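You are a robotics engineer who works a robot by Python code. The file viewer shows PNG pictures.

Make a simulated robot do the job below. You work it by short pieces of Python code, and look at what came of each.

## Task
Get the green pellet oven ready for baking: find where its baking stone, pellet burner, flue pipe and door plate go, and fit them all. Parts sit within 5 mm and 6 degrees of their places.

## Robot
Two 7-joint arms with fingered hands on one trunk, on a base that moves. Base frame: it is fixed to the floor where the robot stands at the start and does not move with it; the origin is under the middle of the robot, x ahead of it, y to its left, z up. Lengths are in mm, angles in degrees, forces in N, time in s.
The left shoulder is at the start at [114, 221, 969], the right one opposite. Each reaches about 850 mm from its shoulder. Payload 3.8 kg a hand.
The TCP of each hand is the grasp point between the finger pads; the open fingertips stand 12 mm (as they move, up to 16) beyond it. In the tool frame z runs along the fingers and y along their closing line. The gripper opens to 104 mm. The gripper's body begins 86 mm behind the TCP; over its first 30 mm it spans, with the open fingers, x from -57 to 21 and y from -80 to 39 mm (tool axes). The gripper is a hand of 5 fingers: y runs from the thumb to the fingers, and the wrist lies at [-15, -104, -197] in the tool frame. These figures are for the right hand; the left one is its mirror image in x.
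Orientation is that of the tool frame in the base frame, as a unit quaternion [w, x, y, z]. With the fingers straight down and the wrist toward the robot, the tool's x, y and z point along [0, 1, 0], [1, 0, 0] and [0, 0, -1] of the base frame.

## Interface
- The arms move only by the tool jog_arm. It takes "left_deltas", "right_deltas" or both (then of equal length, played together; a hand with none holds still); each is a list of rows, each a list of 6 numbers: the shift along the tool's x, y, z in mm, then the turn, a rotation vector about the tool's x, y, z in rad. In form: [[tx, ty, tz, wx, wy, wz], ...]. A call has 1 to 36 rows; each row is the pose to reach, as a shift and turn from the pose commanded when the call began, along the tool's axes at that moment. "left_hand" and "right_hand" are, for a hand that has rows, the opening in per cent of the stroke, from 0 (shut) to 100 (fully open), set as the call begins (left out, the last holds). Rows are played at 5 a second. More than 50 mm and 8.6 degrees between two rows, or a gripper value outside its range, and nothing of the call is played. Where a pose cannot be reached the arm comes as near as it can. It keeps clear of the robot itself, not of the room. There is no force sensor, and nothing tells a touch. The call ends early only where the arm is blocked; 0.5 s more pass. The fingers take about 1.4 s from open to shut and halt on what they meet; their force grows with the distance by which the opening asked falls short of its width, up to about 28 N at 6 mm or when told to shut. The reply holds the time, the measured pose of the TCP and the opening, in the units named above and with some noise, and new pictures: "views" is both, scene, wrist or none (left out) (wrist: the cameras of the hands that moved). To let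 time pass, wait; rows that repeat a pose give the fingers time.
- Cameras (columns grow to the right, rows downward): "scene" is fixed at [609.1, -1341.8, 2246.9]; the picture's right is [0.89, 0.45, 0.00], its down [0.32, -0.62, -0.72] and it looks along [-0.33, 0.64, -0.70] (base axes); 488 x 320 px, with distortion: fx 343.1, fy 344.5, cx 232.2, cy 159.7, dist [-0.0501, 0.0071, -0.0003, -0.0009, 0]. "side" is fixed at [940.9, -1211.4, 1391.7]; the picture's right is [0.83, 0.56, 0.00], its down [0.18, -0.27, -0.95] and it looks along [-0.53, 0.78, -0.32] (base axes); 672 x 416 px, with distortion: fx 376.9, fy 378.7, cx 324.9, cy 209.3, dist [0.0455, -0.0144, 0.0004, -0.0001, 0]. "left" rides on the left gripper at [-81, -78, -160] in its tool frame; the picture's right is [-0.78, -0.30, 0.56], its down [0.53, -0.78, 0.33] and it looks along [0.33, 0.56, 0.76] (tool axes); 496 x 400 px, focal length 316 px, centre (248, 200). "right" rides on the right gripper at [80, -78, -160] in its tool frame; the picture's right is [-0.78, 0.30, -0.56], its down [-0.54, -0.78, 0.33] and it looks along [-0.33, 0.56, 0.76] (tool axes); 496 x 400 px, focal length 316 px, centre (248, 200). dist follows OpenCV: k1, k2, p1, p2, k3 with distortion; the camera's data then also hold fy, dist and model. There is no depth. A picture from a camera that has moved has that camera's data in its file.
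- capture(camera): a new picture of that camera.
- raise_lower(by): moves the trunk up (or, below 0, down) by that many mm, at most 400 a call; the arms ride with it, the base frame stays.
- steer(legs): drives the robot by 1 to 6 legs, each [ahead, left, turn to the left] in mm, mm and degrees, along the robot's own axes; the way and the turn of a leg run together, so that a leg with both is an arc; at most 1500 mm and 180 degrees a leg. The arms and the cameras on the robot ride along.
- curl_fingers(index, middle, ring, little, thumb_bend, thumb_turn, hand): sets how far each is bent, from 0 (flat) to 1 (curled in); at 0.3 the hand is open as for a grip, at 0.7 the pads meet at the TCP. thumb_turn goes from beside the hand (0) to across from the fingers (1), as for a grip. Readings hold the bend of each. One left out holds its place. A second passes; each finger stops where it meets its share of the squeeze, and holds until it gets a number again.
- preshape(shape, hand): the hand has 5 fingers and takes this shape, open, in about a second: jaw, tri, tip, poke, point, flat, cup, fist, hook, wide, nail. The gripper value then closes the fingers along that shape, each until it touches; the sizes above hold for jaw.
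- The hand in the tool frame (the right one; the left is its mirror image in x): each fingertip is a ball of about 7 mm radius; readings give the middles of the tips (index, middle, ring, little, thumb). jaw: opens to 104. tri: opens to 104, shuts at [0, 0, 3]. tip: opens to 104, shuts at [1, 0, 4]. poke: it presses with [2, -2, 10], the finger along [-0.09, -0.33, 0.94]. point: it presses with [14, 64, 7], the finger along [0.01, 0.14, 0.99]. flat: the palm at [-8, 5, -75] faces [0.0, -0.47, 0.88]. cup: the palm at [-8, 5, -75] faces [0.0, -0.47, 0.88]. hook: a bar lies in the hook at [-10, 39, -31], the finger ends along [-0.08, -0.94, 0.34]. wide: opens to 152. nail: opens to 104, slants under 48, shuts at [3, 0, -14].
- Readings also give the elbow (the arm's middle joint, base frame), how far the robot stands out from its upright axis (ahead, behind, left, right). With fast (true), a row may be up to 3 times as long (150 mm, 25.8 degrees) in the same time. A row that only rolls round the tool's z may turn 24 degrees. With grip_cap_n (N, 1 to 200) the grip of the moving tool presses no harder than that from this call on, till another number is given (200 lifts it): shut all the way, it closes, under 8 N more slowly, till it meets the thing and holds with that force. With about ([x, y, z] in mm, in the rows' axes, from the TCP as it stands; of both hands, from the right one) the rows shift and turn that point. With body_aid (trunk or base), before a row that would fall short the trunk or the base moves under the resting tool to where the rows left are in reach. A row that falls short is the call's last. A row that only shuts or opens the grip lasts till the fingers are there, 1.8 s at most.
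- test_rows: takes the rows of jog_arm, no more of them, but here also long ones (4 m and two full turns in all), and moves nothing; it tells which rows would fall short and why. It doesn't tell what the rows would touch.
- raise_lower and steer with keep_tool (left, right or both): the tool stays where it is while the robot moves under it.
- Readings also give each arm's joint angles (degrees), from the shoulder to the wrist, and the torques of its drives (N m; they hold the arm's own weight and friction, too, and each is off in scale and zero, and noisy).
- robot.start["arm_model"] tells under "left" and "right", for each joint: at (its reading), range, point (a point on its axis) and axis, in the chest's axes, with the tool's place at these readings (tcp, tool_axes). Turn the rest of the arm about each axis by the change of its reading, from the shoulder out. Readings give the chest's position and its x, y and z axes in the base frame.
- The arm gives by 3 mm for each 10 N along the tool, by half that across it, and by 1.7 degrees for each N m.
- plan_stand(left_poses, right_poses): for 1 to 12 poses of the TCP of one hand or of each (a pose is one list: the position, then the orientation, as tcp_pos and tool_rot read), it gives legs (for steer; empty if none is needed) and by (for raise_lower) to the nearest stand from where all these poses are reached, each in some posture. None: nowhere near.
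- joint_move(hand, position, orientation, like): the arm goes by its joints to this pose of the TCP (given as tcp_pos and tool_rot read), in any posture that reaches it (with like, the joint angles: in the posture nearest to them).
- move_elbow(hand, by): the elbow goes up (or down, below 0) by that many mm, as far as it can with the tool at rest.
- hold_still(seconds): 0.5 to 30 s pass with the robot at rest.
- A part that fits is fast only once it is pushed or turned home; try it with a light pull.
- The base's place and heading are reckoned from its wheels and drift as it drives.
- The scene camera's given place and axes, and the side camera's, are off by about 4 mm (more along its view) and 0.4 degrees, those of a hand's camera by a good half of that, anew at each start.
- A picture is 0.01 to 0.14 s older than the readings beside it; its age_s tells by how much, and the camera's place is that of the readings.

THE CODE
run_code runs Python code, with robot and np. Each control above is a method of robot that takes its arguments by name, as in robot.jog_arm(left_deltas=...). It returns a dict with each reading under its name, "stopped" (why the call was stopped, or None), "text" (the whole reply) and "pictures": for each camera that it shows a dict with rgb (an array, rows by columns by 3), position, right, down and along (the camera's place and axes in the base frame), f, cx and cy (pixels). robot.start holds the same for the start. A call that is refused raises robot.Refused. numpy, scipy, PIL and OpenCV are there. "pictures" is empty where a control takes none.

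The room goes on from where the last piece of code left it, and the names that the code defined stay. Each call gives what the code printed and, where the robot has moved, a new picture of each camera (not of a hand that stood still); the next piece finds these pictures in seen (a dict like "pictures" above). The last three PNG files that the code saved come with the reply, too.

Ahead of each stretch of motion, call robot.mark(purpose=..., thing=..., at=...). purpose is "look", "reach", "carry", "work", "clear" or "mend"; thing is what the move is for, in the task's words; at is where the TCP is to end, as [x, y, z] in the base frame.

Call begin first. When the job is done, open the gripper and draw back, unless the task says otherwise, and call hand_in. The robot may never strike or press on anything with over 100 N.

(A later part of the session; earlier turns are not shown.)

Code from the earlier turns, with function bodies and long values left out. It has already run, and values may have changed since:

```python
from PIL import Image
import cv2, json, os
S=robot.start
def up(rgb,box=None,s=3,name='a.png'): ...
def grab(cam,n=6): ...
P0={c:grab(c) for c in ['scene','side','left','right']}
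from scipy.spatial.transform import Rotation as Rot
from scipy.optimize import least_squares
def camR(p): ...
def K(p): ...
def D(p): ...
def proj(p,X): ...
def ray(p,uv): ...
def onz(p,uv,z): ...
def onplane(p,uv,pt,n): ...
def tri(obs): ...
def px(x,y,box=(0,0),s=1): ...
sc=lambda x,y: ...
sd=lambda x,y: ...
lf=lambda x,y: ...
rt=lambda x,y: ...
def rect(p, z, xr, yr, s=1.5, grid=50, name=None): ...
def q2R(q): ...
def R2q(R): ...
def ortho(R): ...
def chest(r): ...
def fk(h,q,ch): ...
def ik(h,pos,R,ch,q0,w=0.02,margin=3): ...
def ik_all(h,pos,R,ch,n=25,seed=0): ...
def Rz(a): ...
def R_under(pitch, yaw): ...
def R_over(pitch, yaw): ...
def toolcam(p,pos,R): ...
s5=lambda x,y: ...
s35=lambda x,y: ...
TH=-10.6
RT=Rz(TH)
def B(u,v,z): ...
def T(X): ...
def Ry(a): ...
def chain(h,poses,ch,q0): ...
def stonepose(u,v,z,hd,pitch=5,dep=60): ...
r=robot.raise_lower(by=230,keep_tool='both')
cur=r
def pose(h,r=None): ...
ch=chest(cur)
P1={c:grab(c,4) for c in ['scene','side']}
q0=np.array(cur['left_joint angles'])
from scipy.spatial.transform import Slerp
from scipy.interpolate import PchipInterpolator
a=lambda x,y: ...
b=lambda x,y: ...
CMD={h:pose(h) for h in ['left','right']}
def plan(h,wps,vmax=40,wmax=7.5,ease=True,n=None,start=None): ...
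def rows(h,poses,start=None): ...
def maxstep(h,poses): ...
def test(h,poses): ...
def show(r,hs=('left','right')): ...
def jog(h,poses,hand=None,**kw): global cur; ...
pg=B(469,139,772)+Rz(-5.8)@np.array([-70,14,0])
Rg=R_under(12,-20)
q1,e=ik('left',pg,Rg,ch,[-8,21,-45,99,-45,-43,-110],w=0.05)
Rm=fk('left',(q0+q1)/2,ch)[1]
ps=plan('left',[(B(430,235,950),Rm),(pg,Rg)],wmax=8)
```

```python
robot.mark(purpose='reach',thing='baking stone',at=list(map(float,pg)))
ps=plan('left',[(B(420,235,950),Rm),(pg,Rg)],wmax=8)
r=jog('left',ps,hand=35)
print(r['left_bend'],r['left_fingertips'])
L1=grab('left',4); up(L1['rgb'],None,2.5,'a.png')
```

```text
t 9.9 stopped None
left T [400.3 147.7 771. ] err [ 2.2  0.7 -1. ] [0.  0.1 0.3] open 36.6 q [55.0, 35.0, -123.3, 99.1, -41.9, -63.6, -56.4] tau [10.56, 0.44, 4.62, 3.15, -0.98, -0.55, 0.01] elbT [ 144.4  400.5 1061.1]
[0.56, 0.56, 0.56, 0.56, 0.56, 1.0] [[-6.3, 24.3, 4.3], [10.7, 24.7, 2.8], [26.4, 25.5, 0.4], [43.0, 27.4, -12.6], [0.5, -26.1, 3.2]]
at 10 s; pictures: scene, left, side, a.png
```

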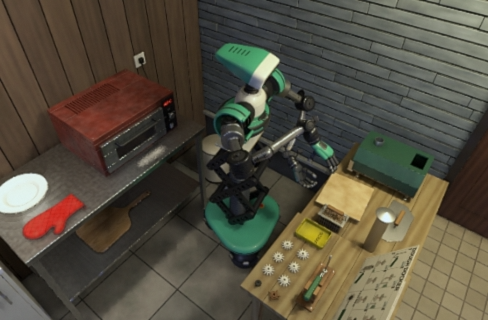

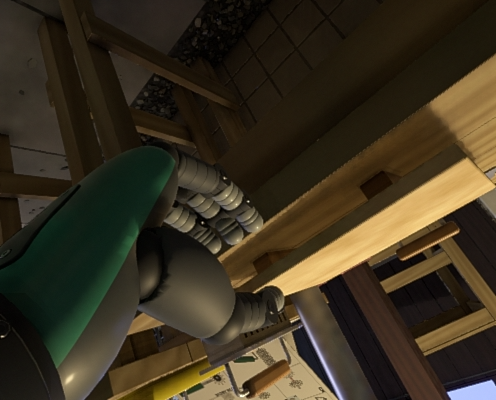

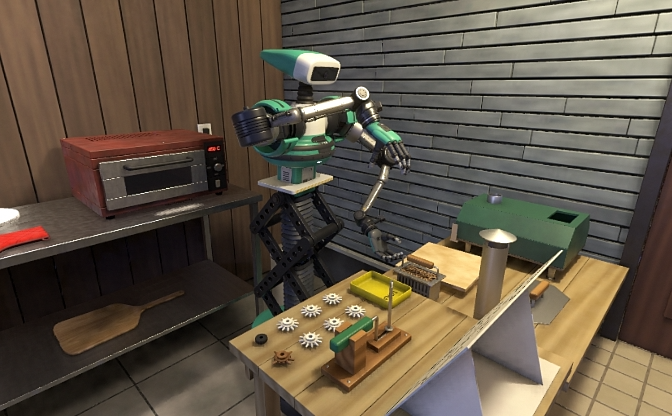

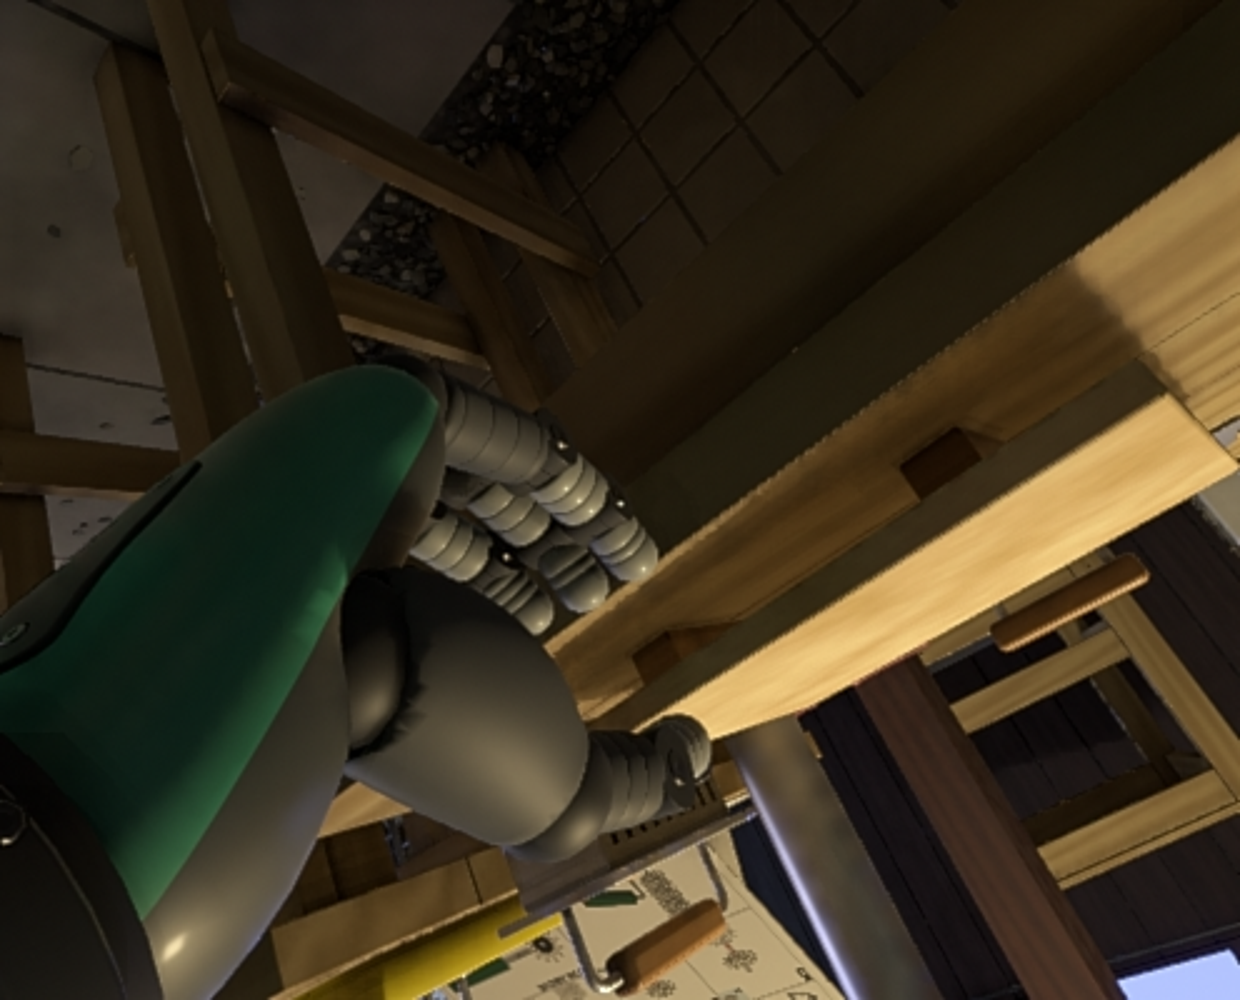

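```python
def virt(p,target,f=900,size=(1300,900),upv=(0,0,1),gamma=0.7,name=None):
    o=np.array(p['position'],float); al=np.array(target,float)-o; al/=np.linalg.norm(al)
    rt_=np.cross(al,upv); rt_/=np.linalg.norm(rt_); dn=np.cross(al,rt_)
    W,H=size; q={'position':o,'right':rt_,'down':dn,'along':al,'f':f,'cx':W/2,'cy':H/2}
    vv,uu=np.mgrid[0:H,0:W]
    X=o+((uu-W/2)[...,None]/f*rt_+(vv-H/2)[...,None]/f*dn+al)*100
    uv=proj(p,X.reshape(-1,3)).astype(np.float32).reshape(H,W,2)
    im=cv2.remap(np.asarray(p['rgb']).astype(np.float32),uv[...,0],uv[...,1],cv2.INTER_CUBIC).clip(0,255)
    im=(255*(im/255)**gamma).astype('uint8'); q['rgb']=im
    if name: Image.fromarray(im).save(name)
    return q
V=virt(L1,B(469,139,775),f=1250,size=(1400,800),name='a.png')
print(T(L1['position']))
```

```text
[243.2 255.2 816.4]
at 10 s; pictures: a.png
```

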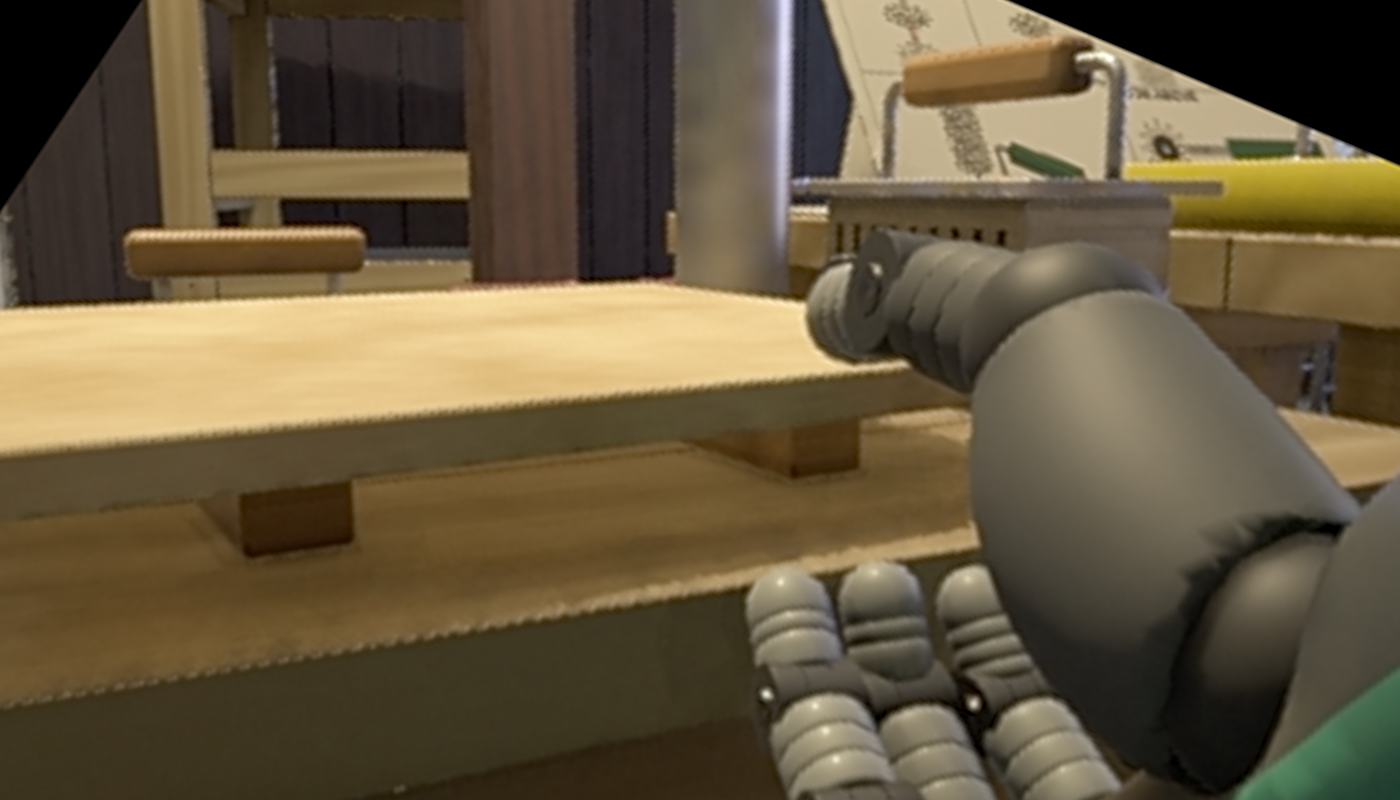

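```python
l1=lambda x,y:(L1,px(x,y,(0,0),2.5))
v=lambda x,y:(V,np.array([x,y],float))
NL,e=tri([lf(1073,788),l1(1170,392),sd(295,361)]); print('NL',T(NL),e)
FL,e=tri([lf(895,436),rt(64,214),l1(1238,464)]); print('FL',T(FL),e)
FR,e=tri([rt(594,634),v(668,282),sd(476,597)]); print('FR',T(FR),e)
for z in (781,782,783):
    NR=onz(*rt(195,1085),z); print(z,'NR',T(NR),'NL',T(onz(*lf(1073,788),z)),'FL',T(onz(*lf(895,436),z)),T(onz(*rt(64,214),z)),'FR',T(onz(*rt(594,634),z)))
NR=onz(*rt(195,1085),782); NL_=onz(*lf(1073,788),782)
d=NL_-NR; n=np.array([d[1],-d[0],0]); n/=np.linalg.norm(n); print(np.degrees(np.arctan2(n[1],n[0])))
for nm,uv in [('top',(10,453)),('bot',(10,519)),('top',(400,418)),('bot',(400,477)),('top',(800,378)),('bot',(800,424))]:
    print(nm,T(onplane(*v(*uv),NR,n)))
print('table edge pts (top views)',T(onz(*lf(1130,806),750)),T(onz(*lf(780,872),750)),T(onz(*rt(100,1163),750)))
for uv in [(10,708),(400,639),(700,588),(950,545)]: print('edge',T(onplane(*v(*uv),B(449,0,0),B(1,0,0))))
for uv in [(246,557),(353,543),(793,477),(859,468)]: print('batten',T(onz(*v(*uv),750)))
# handles
print('burner handle ends',tri([v(910,82),rt(706,798),sd(312,476)]),tri([v(1075,64),rt(566,953),sd(193,437)]))
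print('door handle',tri([v(128,252),lf(903,196),rt(506,166)]),tri([v(362,250),lf(1043,123),rt(668,324)]))
```

```text
NL [458.1 270.7 777.9] [-2.7  1.2 -0.8  0.7 -0.5  0.5]
FL [704.5 290.5 778. ] [-1.3  0.8  0.4  0.4 -0.3  0.5]
FR [720.4  25.3 780.7] [ 1.8  2.9 -1.  -0.1 -1.9 -0.7]
781 NR [478.9  12.1 781. ] NL [458.6 266.5 781. ] FL [703.4 287.6 781. ] [702.8 289.5 781. ] FR [722.2  31.2 781. ]
782 NR [478.8  12.  782. ] NL [458.5 266.4 782. ] FL [702.8 287.4 782. ] [702.2 288.9 782. ] FR [721.6  31.1 782. ]
783 NR [478.6  12.  783. ] NL [458.5 266.4 783. ] FL [702.3 287.3 783. ] [701.6 288.3 783. ] FR [721.  31. 783.]
-6.056240633889117
top [458.8 263.3 777.5]
bot [458.7 264.1 767.2]
top [463.6 202.1 777.2]
bot [463.6 202.6 766.5]
top [470.7 113.9 777.7]
bot [470.7 113.7 767.6]
table edge pts (top views) [446.1 245.3 750. ] [447.7 460.5 750. ] [447.1  17.6 750. ]
edge [449.  266.  740.4]
edge [449.  207.1 741.5]
edge [449.  149.3 742. ]
edge [449.   89.1 742.7]
batten [482.3 227.4 750. ]
batten [482.9 207.6 750. ]
batten [493.2 101.5 750. ]
batten [494.3  81.7 750. ]
burner handle ends (array([ 632.2, -167. ,  860.5]), array([ 0.5,  0. , -0.7, -1.5,  1.2,  0.7])) (array([ 546.9, -153.7,  859.7]), array([-0.4, -0.1,  0.2,  1.9,  0. ,  0.2]))
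door handle (array([914.3,  56.3, 790.6]), array([ 1. ,  0.1, -2.7,  2.1,  0.5, -1.4])) (array([892. , -48.5, 789.6]), array([-0. , -0.1, -0.4,  0.2,  0.3,  0.6]))
at 10 s; pictures: none, as the robot has not moved
```

```python
from scipy.ndimage import map_coordinates
PAR=dict(zt=746,ue=448,ty=0.0,
 su=591,sv=149,sy=4.7,sL=246,sW=256,sz=779,st=10,
 ou=528,ov=485,oy=0.0,oL=376,ot=94,ow=145,oz=929,ozs=869,ozb=790,h0=286,h1=355,hw=59,cu=62,cr=26,ci=22.5,cz=957,
 du=813,dv=170,dy=-2,dw=141,dh1=73,dh2=131,dt=92,dz=749,
 bu=607,bv=-49,by=0.,bL=136,bW=85,bz=819,
 fu=824,fv=-62,fr=29,fcr=45,fcz=1008,ftip=1028)
for c in ['left','right','scene','side']:
    for i in range(6): PAR[c+str(i)]=0.
SIG={}
for c,(a_,b_) in dict(left=(2.3,0.23),right=(2.3,0.23),scene=(4,0.4),side=(4,0.4)).items():
    for i in range(6): SIG[c+str(i)]=(0.,a_ if i<3 else b_)
VIEWS={}
def addview(name,cam,p,segs,pts=(),sp=0.5,sr=0.1):
    VIEWS[name]=dict(cam=cam,p=p,segs=segs,pts=list(pts))
    if cam in('left','right'):
        for i in range(6): PAR.setdefault(name+'_'+str(i),0.); SIG[name+'_'+str(i)]=(0.,sp if i<3 else sr)
def cal(p,cam,P=None,name=None):
    P=P or PAR; R=camR(p); d=np.array([P[cam+str(i)] for i in range(6)])
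    if name and name+'_0' in P: d=d+np.array([P[name+'_'+str(i)] for i in range(6)])
    q=dict(p); q['position']=np.array(p['position'])+R.T@d[:3]
    R2=Rot.from_rotvec(np.radians(d[3:])).as_matrix()@R
    q['right'],q['down'],q['along']=R2; return q
def frame(u,v,yaw):
    o=B(u,v,0); R=Rz(TH+yaw); return lambda a,b,z:o+R@np.array([a,b,z])
def model(P,camo=None):
    M={}
    def seg(n,a,b): M[n]=(lambda t,a=a,b=b: a+np.outer(t,b-a))
    def circ(n,F,a,b,r,z): 
        c=F(a,b,z); M[n]=(lambda t,c=c,r=r: c+r*np.stack([np.cos(2*np.pi*t),np.sin(2*np.pi*t),0*t],1)@RT.T)
    F=frame(P['ue'],200,P['ty']); seg('tn',F(0,-320,P['zt']),F(0,440,P['zt']))
    F=frame(P['su'],P['sv'],P['sy']); a,b,z=P['sL']/2,P['sW']/2,P['sz']
    seg('sn',F(-a,-b,z),F(-a,b,z));seg('sf',F(a,-b,z),F(a,b,z));seg('sl',F(-a,b,z),F(a,b,z));seg('sr',F(-a,-b,z),F(a,-b,z))
    seg('snb',F(-a,-b,z-P['st']),F(-a,b,z-P['st']))
    F=frame(P['ou'],P['ov'],P['oy']); L,t,w,z,zs,zb=[P[k] for k in('oL','ot','ow','oz','ozs','ozb')]
    seg('otn',F(0,-t,z),F(0,t,z));seg('otf',F(L,-t,z),F(L,t,z))
    for s,nm in((-1,'r'),(1,'l')):
        seg('ot'+nm,F(0,s*t,z),F(L,s*t,z));seg('os'+nm,F(0,s*w,zs),F(L,s*w,zs));seg('ob'+nm,F(0,s*w,zb),F(L,s*w,zb))
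        seg('osn'+nm,F(0,s*t,z),F(0,s*w,zs));seg('osf'+nm,F(L,s*t,z),F(L,s*w,zs));seg('ovf'+nm,F(L,s*w,zs),F(L,s*w,zb));seg('ovn'+nm,F(0,s*w,zs),F(0,s*w,zb))
        seg('h'+nm,F(P['h0'],s*P['hw'],z),F(P['h1'],s*P['hw'],z))
    seg('hn',F(P['h0'],-P['hw'],z),F(P['h0'],P['hw'],z));seg('hf',F(P['h1'],-P['hw'],z),F(P['h1'],P['hw'],z))
    circ('cm',F,P['cu'],0,(P['cr']+P['ci'])/2,P['cz']);circ('co',F,P['cu'],0,P['cr'],P['cz']);circ('ci',F,P['cu'],0,P['ci'],P['cz']);circ('cb',F,P['cu'],0,P['cr'],z)
    F=frame(P['du'],P['dv'],P['dy']); w,h1,h2,t,z=[P[k] for k in('dw','dh1','dh2','dt','dz')]
    seg('db',F(0,-w,z),F(0,w,z));seg('dt',F(h2,-t,z),F(h2,t,z))
    for s,nm in((-1,'r'),(1,'l')): seg('d'+nm,F(0,s*w,z),F(h1,s*w,z));seg('ds'+nm,F(h1,s*w,z),F(h2,s*t,z))
    F=frame(P['bu'],P['bv'],P['by']); a,b,z=P['bL']/2,P['bW']/2,P['bz']
    seg('bn',F(-a,-b,z),F(-a,b,z));seg('bf',F(a,-b,z),F(a,b,z));seg('bl',F(-a,b,z),F(a,b,z));seg('br',F(-a,-b,z),F(a,-b,z))
    F=frame(P['fu'],P['fv'],0); circ('fc',F,0,0,P['fcr'],P['fcz'])
    c=F(0,0,0); M['ftip']=lambda t,c=c: c+np.outer(1+0*t,[0,0,P['ftip']])
    if camo is not None:
        d=c[:2]-camo[:2]; D_=np.linalg.norm(d); d/=D_; n=np.array([-d[1],d[0]]); s_=P['fr']/D_
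        for s,nm in((-1,'r'),(1,'l')):
            q=c[:2]+P['fr']*(s*n*np.sqrt(1-s_*s_)-d*s_); seg('f'+nm,np.array([*q,P['zt']]),np.array([*q,P['zt']+240]))
    for f_ in EXTRA: f_(P,M,seg,circ,camo)
    return M
EXTRA=[]
def overlay(name,s=3,box=None,fn='a.png',segs=None,edges=True,gamma=0.8):
    Vw=VIEWS[name]; p=cal(Vw['p'],Vw['cam'],name=name); M=model(PAR,p['position'])
    rgb=(255*(np.asarray(p['rgb'])/255.)**gamma).astype('uint8'); box=box or (0,0,rgb.shape[1],rgb.shape[0])
    im=np.array(Image.fromarray(rgb).crop(box).resize((int((box[2]-box[0])*s),int((box[3]-box[1])*s)),Image.BICUBIC))
    for sg in (segs or Vw['segs']):
        n,t0,t1=(sg,0,1) if isinstance(sg,str) else sg[:3]
        uv=(proj(p,M[n](np.linspace(t0,t1,30)))+0.5-box[:2])*s
        for q in uv: cv2.circle(im,(int(q[0]),int(q[1])),1,(255,0,255),-1)
    if edges:
        for n,t,uv,nr in Vw.get('meas',[]):
            for q in (uv+0.5-box[:2])*s: cv2.circle(im,(int(q[0]),int(q[1])),1,(0,255,255),-1)
    Image.fromarray(im).save(fn)
def measure(name,rad=3.0):
    Vw=VIEWS[name]; p=cal(Vw['p'],Vw['cam'],name=name); M=model(PAR,p['position']); img=np.asarray(p['rgb'],float); out=[]
    for sg in Vw['segs']:
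        n,t0,t1=(sg,0.08,0.92) if isinstance(sg,str) else sg[:3]
        rr=rad if isinstance(sg,str) or len(sg)<4 else min(rad,sg[3])
        uv=proj(p,M[n](np.linspace(t0,t1,20))); ln=np.linalg.norm(np.diff(uv,axis=0),axis=1).sum()
        t=np.linspace(t0,t1,int(np.clip(ln/5,3,12)))
        uv=proj(p,M[n](t)); tg=proj(p,M[n](t+1e-3))-uv; tg/=np.linalg.norm(tg,axis=1)[:,None]; nr=np.stack([-tg[:,1],tg[:,0]],1)
        off=np.arange(-rr-1,rr+1.01,0.1); keep=[];E=[]
        for i in range(len(t)):
            pr=0
            for w_ in(-1.5,-0.75,0,0.75,1.5):
                q=uv[i]+np.outer(off,nr[i])+w_*tg[i]
                pr=pr+np.stack([map_coordinates(img[...,c],[q[:,1],q[:,0]],order=1,mode='nearest') for c in range(3)],1)/5
            if not(2<uv[i,0]<img.shape[1]-3 and 2<uv[i,1]<img.shape[0]-3): continue
            from scipy.ndimage import gaussian_filter1d
            g=np.linalg.norm(gaussian_filter1d(pr,5,axis=0,order=1),axis=1)[10:-10]; k=np.argmax(g)
            if 0<k<len(g)-1 and g[k]>0.3: keep.append(i);E.append(uv[i]+off[10+k]*nr[i])
        if keep: out.append((n,t[keep],np.array(E),nr[keep]))
    Vw['meas']=out
def resid(P,names,verbose=False):
    r=[]
    for name in names:
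        Vw=VIEWS[name]; p=cal(Vw['p'],Vw['cam'],P,name); M=model(P,p['position'])
        if Vw.get('meas'):
            X=np.concatenate([M[n](t) for n,t,_,_ in Vw['meas']]); E=np.concatenate([m[2] for m in Vw['meas']]); N=np.concatenate([m[3] for m in Vw['meas']])
            e=((proj(p,X)-E)*N).sum(1); r.append(e/0.6)
            if verbose:
                k=0;s=''
                for n,t,_,_ in Vw['meas']: s+=' %s:%.1f/%.1f'%(n,np.median(e[k:k+len(t)]),np.std(e[k:k+len(t)])); k+=len(t)
                print(name,s)
        for X,uv,sg in Vw['pts']:
            X=M[X[0]](np.array([X[1]])) if isinstance(X[0],str) else X
            e=(proj(p,X)[0]-uv); r.append(e/sg)
            if verbose: print('   pt',e)
    return np.concatenate(r)
def fit(names,free,rads=(4,2.5,1.5),verbose=True):
    for rad in rads:
        for n in names: measure(n,rad)
        x0=np.array([PAR[k] for k in free],float)
        def f(x):
            P=dict(PAR); P.update(zip(free,x)); r=resid(P,names); r=np.sign(r)*np.sqrt(2*np.log1p(r*r/2))
            return np.concatenate([r,[(P[k]-SIG[k][0])/SIG[k][1] if k in SIG else (P[k]-x0[i])/30 for i,k in enumerate(free)]])
        s=least_squares(f,x0,max_nfev=12,x_scale='jac',diff_step=None); PAR.update(zip(free,map(float,s.x)))
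    sd_=np.sqrt(np.diag(np.linalg.inv(s.jac.T@s.jac)))
    if verbose:
        resid(PAR,names,True); print(' '.join('%s=%.2f(%.1f)'%(k,PAR[k],e) for k,e in zip(free,sd_) if '_' not in k))
addview('L0','left',P0['left'],[('tn',0.5,0.72),('sn',0.72,0.97),('sf',0.15,0.95),'sl',('otn',0.03,0.35),'otf','otr','osr','osnr','osfr','hr','hf',('hn',0.05,0.8),'db','dt','dl','dr','dsl','dsr'])
addview('R0','right',P0['right'],[('tn',0.03,0.2),('sn',0.03,0.27),'sf','sr',('sl',0.88,0.98),'db',('dt',0.03,0.15),'dl','dr','dsl','dsr','bn','bl','br',('bf',0.6,0.95),('bf',0.05,0.35),('fl',0.1,0.8),('fr',0.1,0.8),('fc',0,1)])
addview('L1','left',L1,[('tn',0.36,0.8),('sn',0.25,0.97),('snb',0.15,0.97),'sl',('sf',0.05,0.95),('fl',0.3,0.6),('fr',0.3,0.6)])
addview('SC','scene',P1['scene'],['sn','sf','sl',('sr',0.75,0.95),'otn','otf','otl','otr','osr','osnr','osfr','hn','hf','hl','hr','dl','dsl','dt','dsr','dr',('fl',0.1,0.8),('fr',0.1,0.8),('fc',0,1),('tn',0.05,0.2)])
addview('SD','side',P1['side'],[('sn',0.4,0.95),('sl',0.05,0.8),('sr',0.65,0.95),('sf',0.03,0.25),'otn','otf',('otl',0.3,0.95),('otr',0.5,0.95),('osr',0.55,0.95),'osnr','osfr','ovfr','hn','hf','hl','hr',('fl',0.2,0.8),('fr',0.25,0.8),('fc',0.55,1.05),'dsr',('dt',0.05,0.6)])
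overlay('L0',2.5,fn='a.png');overlay('R0',2.5,fn='b.png');overlay('L1',2.5,fn='c.png')
```

```text
at 10 s; pictures: a.png, b.png, c.png
```

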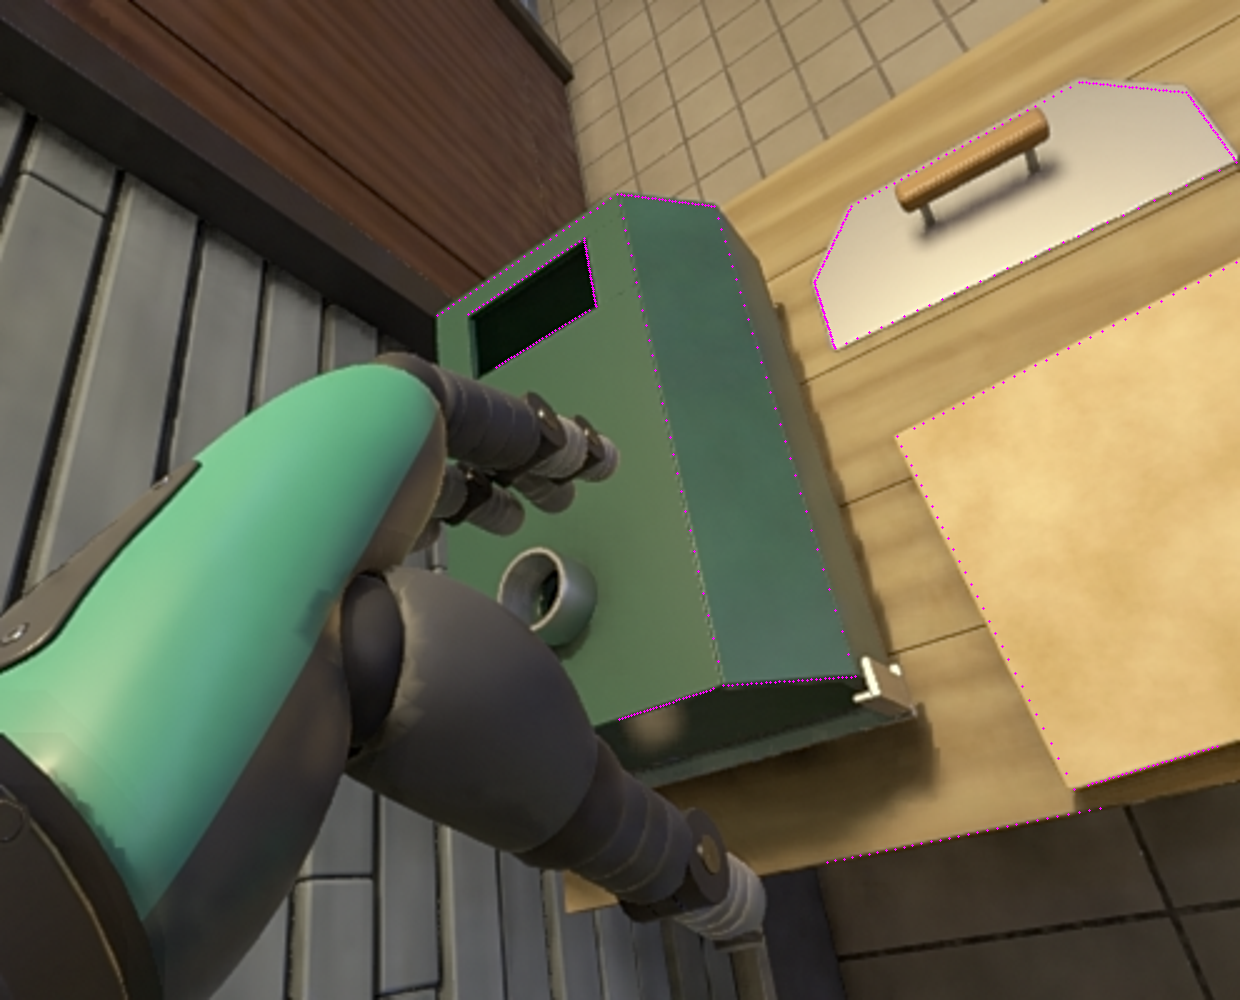

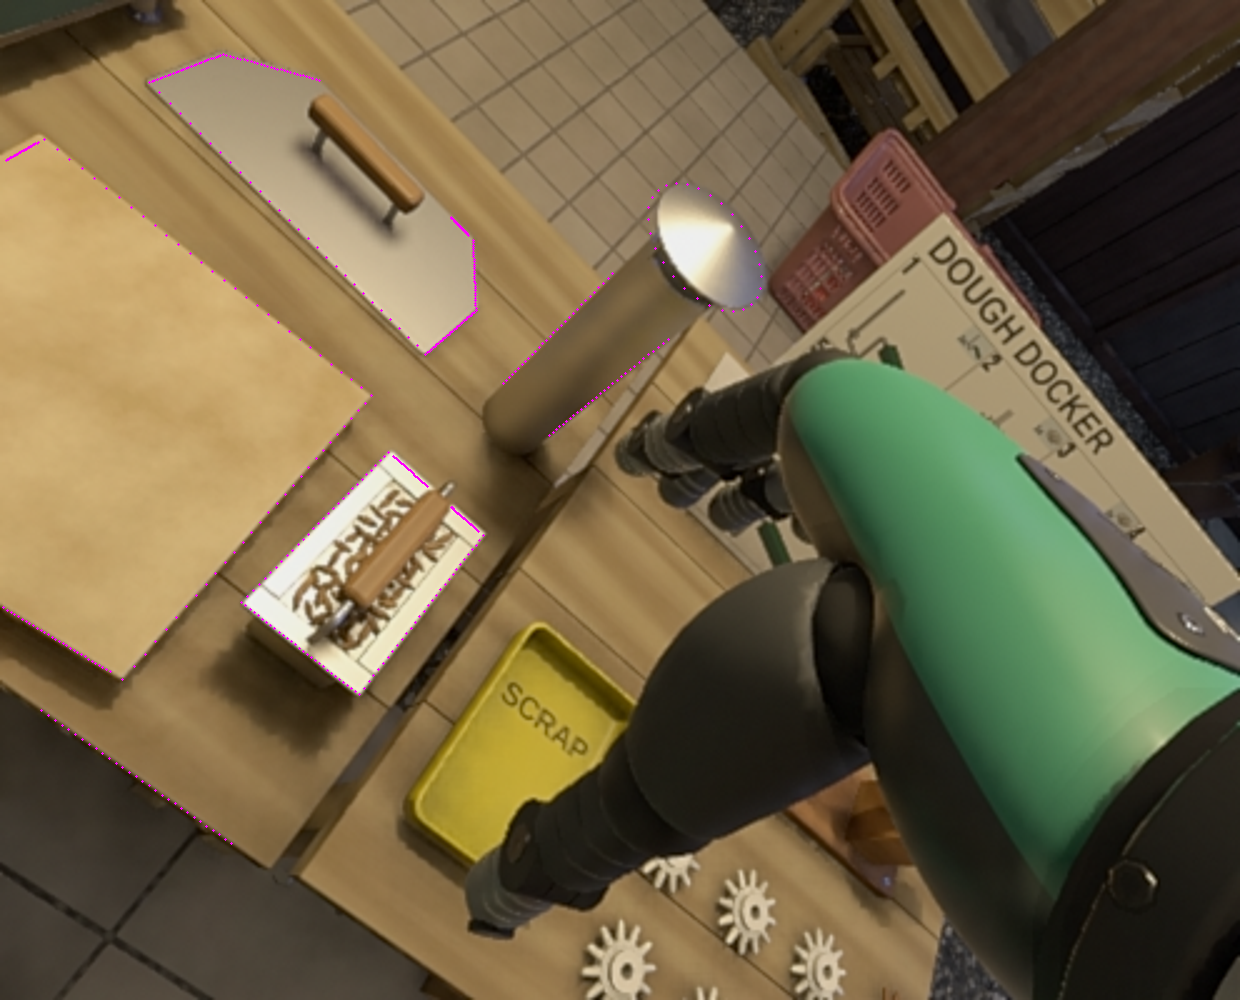

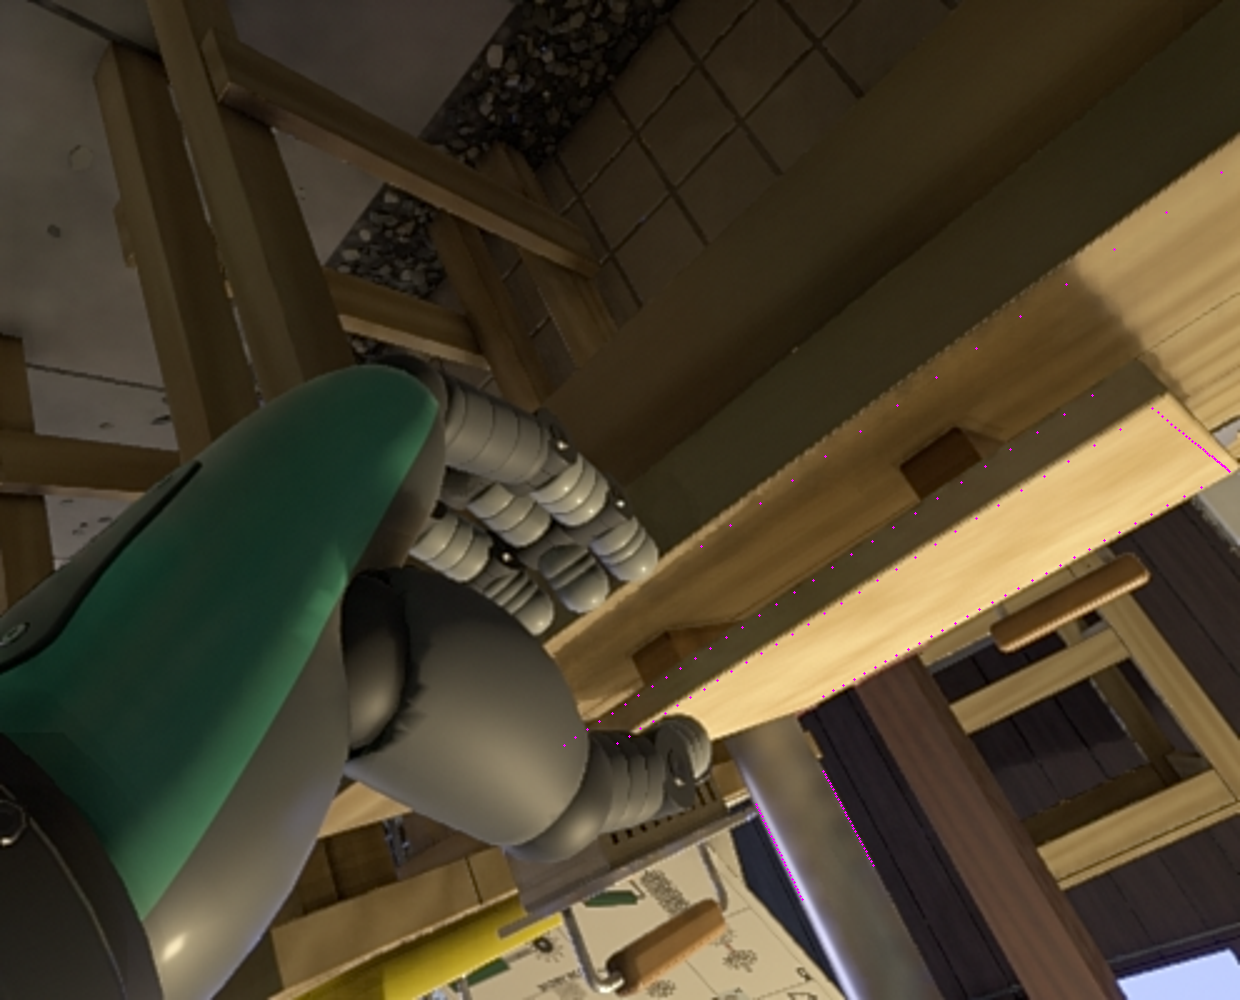

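```python
import time
PAR['zt']=742.5; PAR['sz']=778;PAR['sv']=150;PAR['sW']=258
VIEWS['L1']['segs']=[('tn',0.36,0.75),('sn',0.3,0.97),('snb',0.25,0.97),('sf',0.05,0.95),('fl',0.3,0.6),('fr',0.3,0.6)]
VIEWS['L1']['pts']=[(('sl',0.0),l1(1170,392)[1],0.5),(('sl',1.0),l1(1238,464)[1],0.7),(('snb',1.0),l1(1142,360)[1],0.6)]
VIEWS['L0']['segs']=[s for s in VIEWS['L0']['segs'] if s!='dt']+[('dt',0.02,0.12),('dt',0.88,0.98)]
geo=['zt','ue','ty','su','sv','sy','sL','sW','sz','st','ou','ov','oy','oL','ot','ow','oz','ozs','h0','h1','hw','du','dv','dy','dw','dh1','dh2','dt','dz','bu','bv','by','bL','bW','fu','fv','fr','fcr','fcz']
t0=time.time()
fit(['L0','R0','L1','SC','SD'],geo+[k for k in SIG],rads=(5,2.5,1.5)); print(time.time()-t0)
overlay('SC',6,(290,110,470,290),fn='a.png');overlay('SD',5,(370,170,640,350),fn='b.png');overlay('L1',2.5,fn='c.png')
```

```text
L0  tn:0.0/0.1 sn:-0.0/0.0 sf:-0.0/0.1 sl:0.1/0.1 otn:0.1/0.1 otf:-0.3/0.2 otr:-0.0/0.1 osr:-0.1/0.4 osnr:0.0/0.2 osfr:-0.5/0.3 hr:-0.1/0.1 hf:-0.0/0.1 hn:0.0/0.1 db:0.0/0.1 dl:0.0/0.1 dr:-0.1/0.1 dsl:0.1/0.2 dsr:0.0/0.1 dt:0.0/0.0 dt:0.0/0.0
R0  tn:0.0/0.1 sn:0.0/0.0 sf:-0.0/0.1 sr:0.0/0.1 sl:-0.0/0.1 db:-0.0/0.1 dt:-0.0/0.0 dl:-0.1/0.1 dr:0.1/0.1 dsl:-0.1/0.4 dsr:0.1/0.2 bn:0.0/0.1 bl:-0.0/0.1 br:0.0/0.1 bf:0.0/0.0 bf:-0.0/0.0 fl:-0.1/0.1 fr:0.1/0.1 fc:0.3/0.7
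L1  tn:0.0/0.4 sn:0.1/0.1 snb:0.1/0.4 sf:-0.1/0.2 fl:0.1/0.1 fr:-0.1/0.2
   pt [ 0.1 -0.1]
   pt [1.8 1.2]
   pt [-1.4 -1.9]
SC  sn:0.0/0.2 sf:-0.1/0.1 sl:0.0/0.1 sr:-0.3/0.2 otn:-0.0/0.2 otf:-0.1/0.1 otl:-0.0/0.4 otr:-0.1/0.2 osr:-0.2/0.2 osnr:0.1/0.1 osfr:0.0/0.1 hn:-0.2/0.1 hf:0.1/0.0 hl:-0.3/0.1 hr:0.2/0.1 dl:0.2/0.1 dsl:0.4/0.2 dt:0.3/0.3 dsr:-0.0/0.2 dr:0.0/0.1 fl:-0.1/0.0 fr:-0.1/0.1 fc:-0.0/0.4 tn:0.2/0.0
SD  sn:0.0/0.3 sl:0.1/0.1 sr:-0.1/0.4 sf:-0.1/0.1 otn:-0.4/0.3 otf:0.1/0.0 otl:-0.0/0.1 otr:-0.2/0.4 osr:0.3/0.6 osnr:0.2/0.2 osfr:-0.2/0.1 ovfr:-0.0/0.6 hn:0.0/0.2 hf:0.0/0.1 hl:0.1/0.2 hr:0.0/0.0 fl:0.0/0.1 fr:0.0/0.4 fc:-0.0/0.2 dsr:-0.6/0.9 dt:-0.7/0.6
zt=739.31(1.5) ue=450.88(1.5) ty=-0.04(0.1) su=594.46(1.6) sv=149.55(0.7) sy=4.61(0.1) sL=249.03(0.7) sW=262.49(0.8) sz=776.41(1.4) st=10.90(0.2) ou=529.85(1.6) ov=484.92(1.4) oy=0.11(0.1) oL=378.93(1.1) ot=95.27(0.9) ow=145.32(1.1) oz=928.96(1.5) ozs=868.58(1.6) h0=285.04(1.0) h1=353.47(1.2) hw=59.23(1.1) du=818.91(1.8) dv=170.55(1.0) dy=-1.51(0.2) dw=143.80(0.4) dh1=78.61(1.1) dh2=136.09(0.7) dt=94.14(1.0) dz=743.70(1.6) bu=610.83(1.3) bv=-52.54(1.0) by=0.04(0.3) bL=139.74(0.7) bW=85.34(0.5) fu=828.49(1.8) fv=-65.87(1.1) fr=29.71(0.2) fcr=42.45(0.4) fcz=1012.35(1.2) left0=0.90(1.0) left1=0.76(1.2) left2=1.30(1.4) left3=-0.21(0.1) left4=0.26(0.1) left5=0.09(0.1) right0=1.50(1.6) right1=-0.37(1.4) right2=-1.85(1.6) right3=-0.01(0.1) right4=-0.27(0.1) right5=0.15(0.1) scene0=0.29(3.4) scene1=1.54(3.5) scene2=0.06(3.5) scene3=0.29(0.1) scene4=0.10(0.1) scene5=0.10(0.1) side0=1.38(2.6) side1=-0.02(2.6) side2=0.30(3.2) side3=0.20(0.1) side4=0.04(0.1) side5=0.05(0.1)
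13.209338188171387
at 10 s; pictures: a.png, b.png, c.png
```

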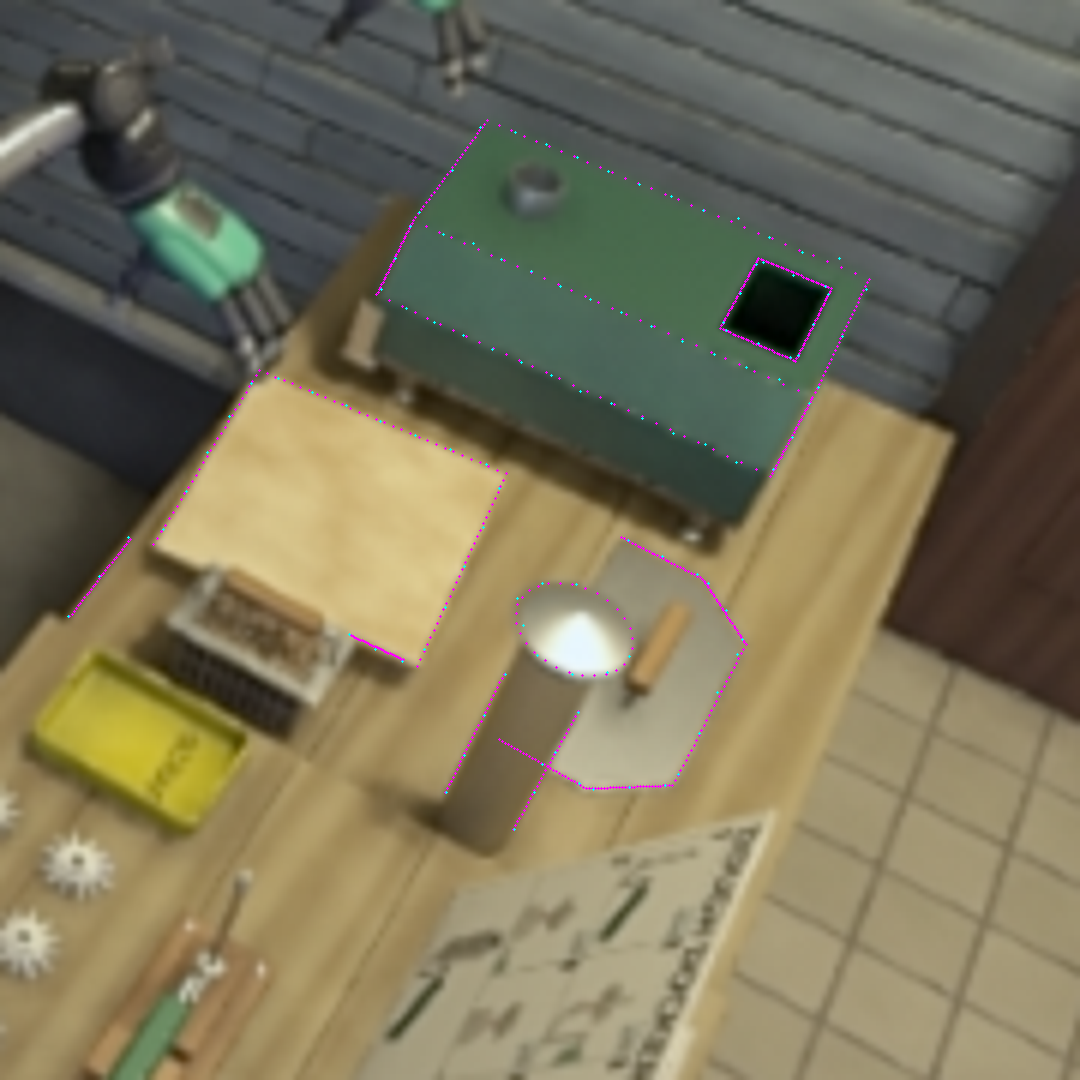

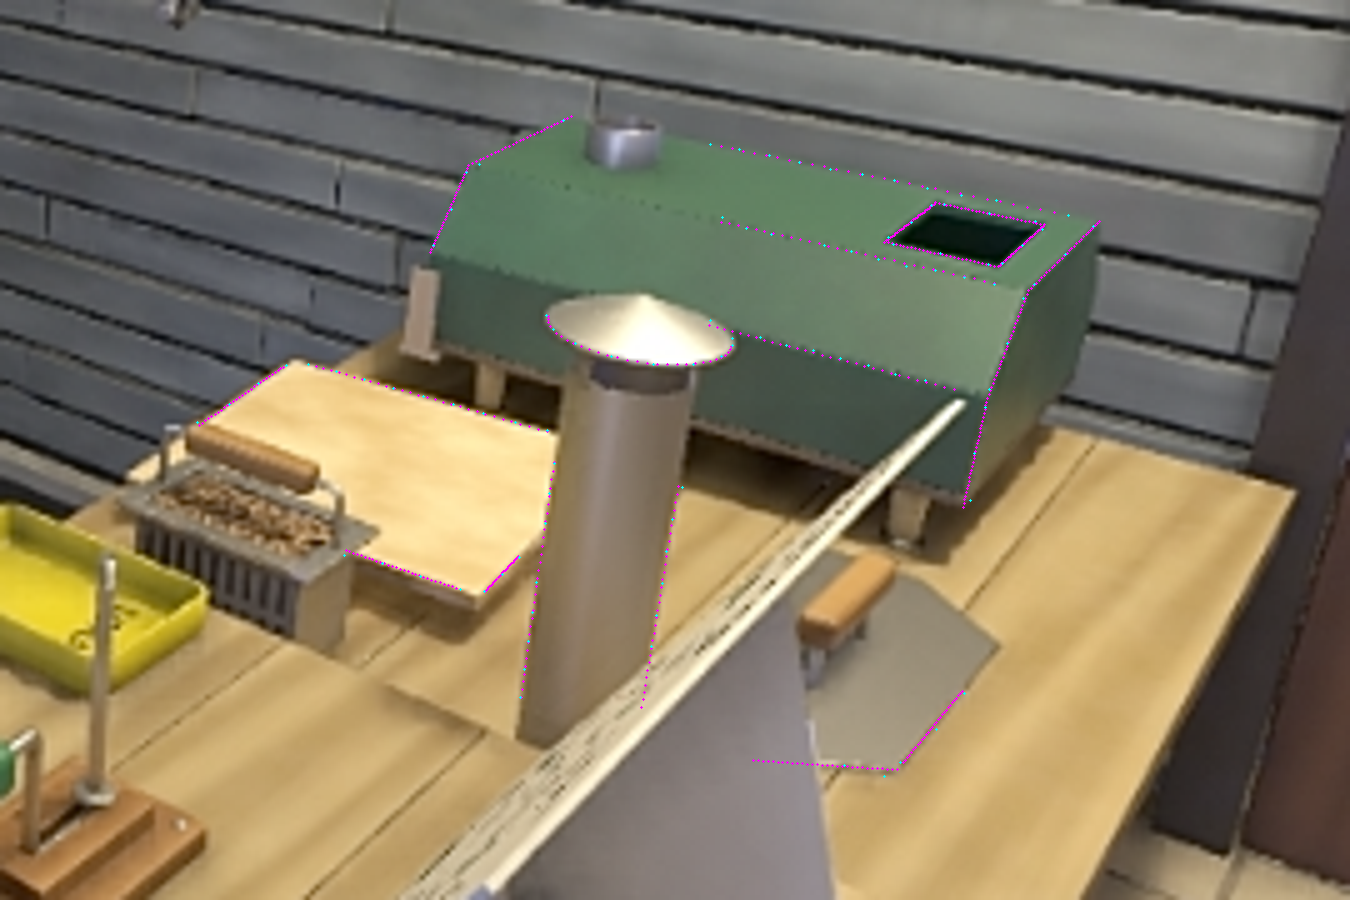

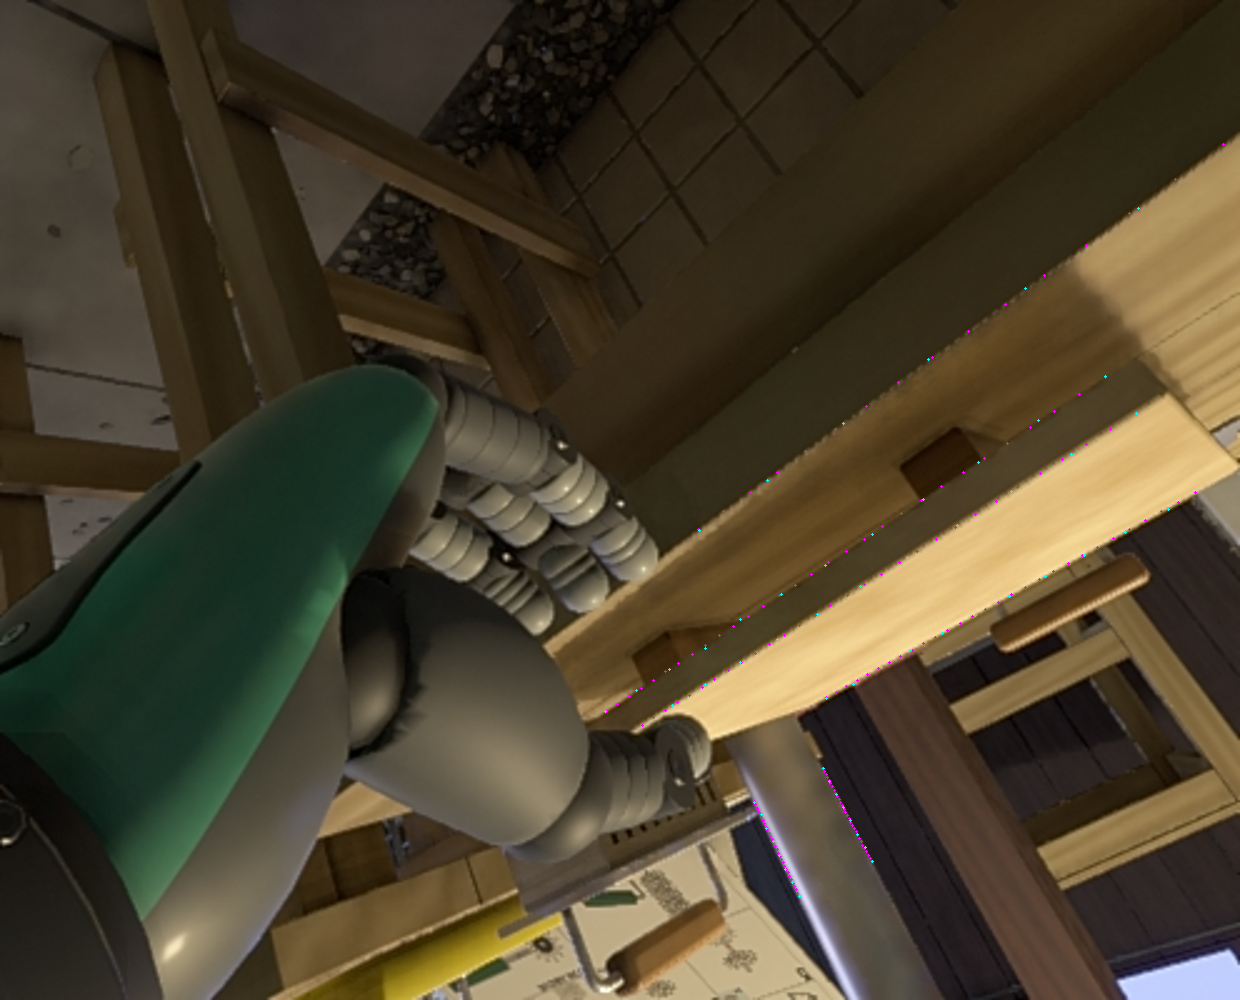

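```python
def side_view(p,r,h,x,name=None,s=6):
    pos,R=pose(h,r); c=toolcam(cal(p,h),pos,R)
    zr=(-130,30); yr=(-80,80)
    vv,uu=np.mgrid[0:(yr[1]-yr[0])*s,0:(zr[1]-zr[0])*s]
    X=np.stack([np.full(uu.shape,float(x)),yr[0]+vv/s,zr[0]+uu/s],-1)
    uv=proj(c,X.reshape(-1,3)).astype(np.float32).reshape(*uu.shape,2)
    im=cv2.remap(np.asarray(p['rgb']).astype(np.float32),uv[...,0],uv[...,1],cv2.INTER_CUBIC).clip(0,255); im=(255*(im/255)**0.6).astype('uint8')
    for z in range(zr[0],zr[1],10):
        cv2.line(im,((z-zr[0])*s,0),((z-zr[0])*s,12),(0,255,255),1); cv2.putText(im,str(z),((z-zr[0])*s,24),0,0.4,(0,255,255),1)
        for y in range(yr[0],yr[1],10): cv2.circle(im,((z-zr[0])*s,(y-yr[0])*s),1,(0,255,255),-1)
    for y in range(yr[0],yr[1],10): cv2.putText(im,str(y),(0,(y-yr[0])*s),0,0.4,(0,255,255),1)
    for t in (r[h+'_fingertips'][0],r[h+'_fingertips'][4]): cv2.circle(im,(int((t[2]-zr[0])*s),int((t[1]-yr[0])*s)),4,(255,0,0),-1)
    if name: Image.fromarray(im).save(name)
    return im
R1=cur
side_view(L1,R1,'left',-6.3,'a.png'); side_view(L1,R1,'left',0,'b.png'); side_view(P0['left'],S,'left',-4,'c.png')
```

```text
at 10 s; pictures: a.png, b.png, c.png
```

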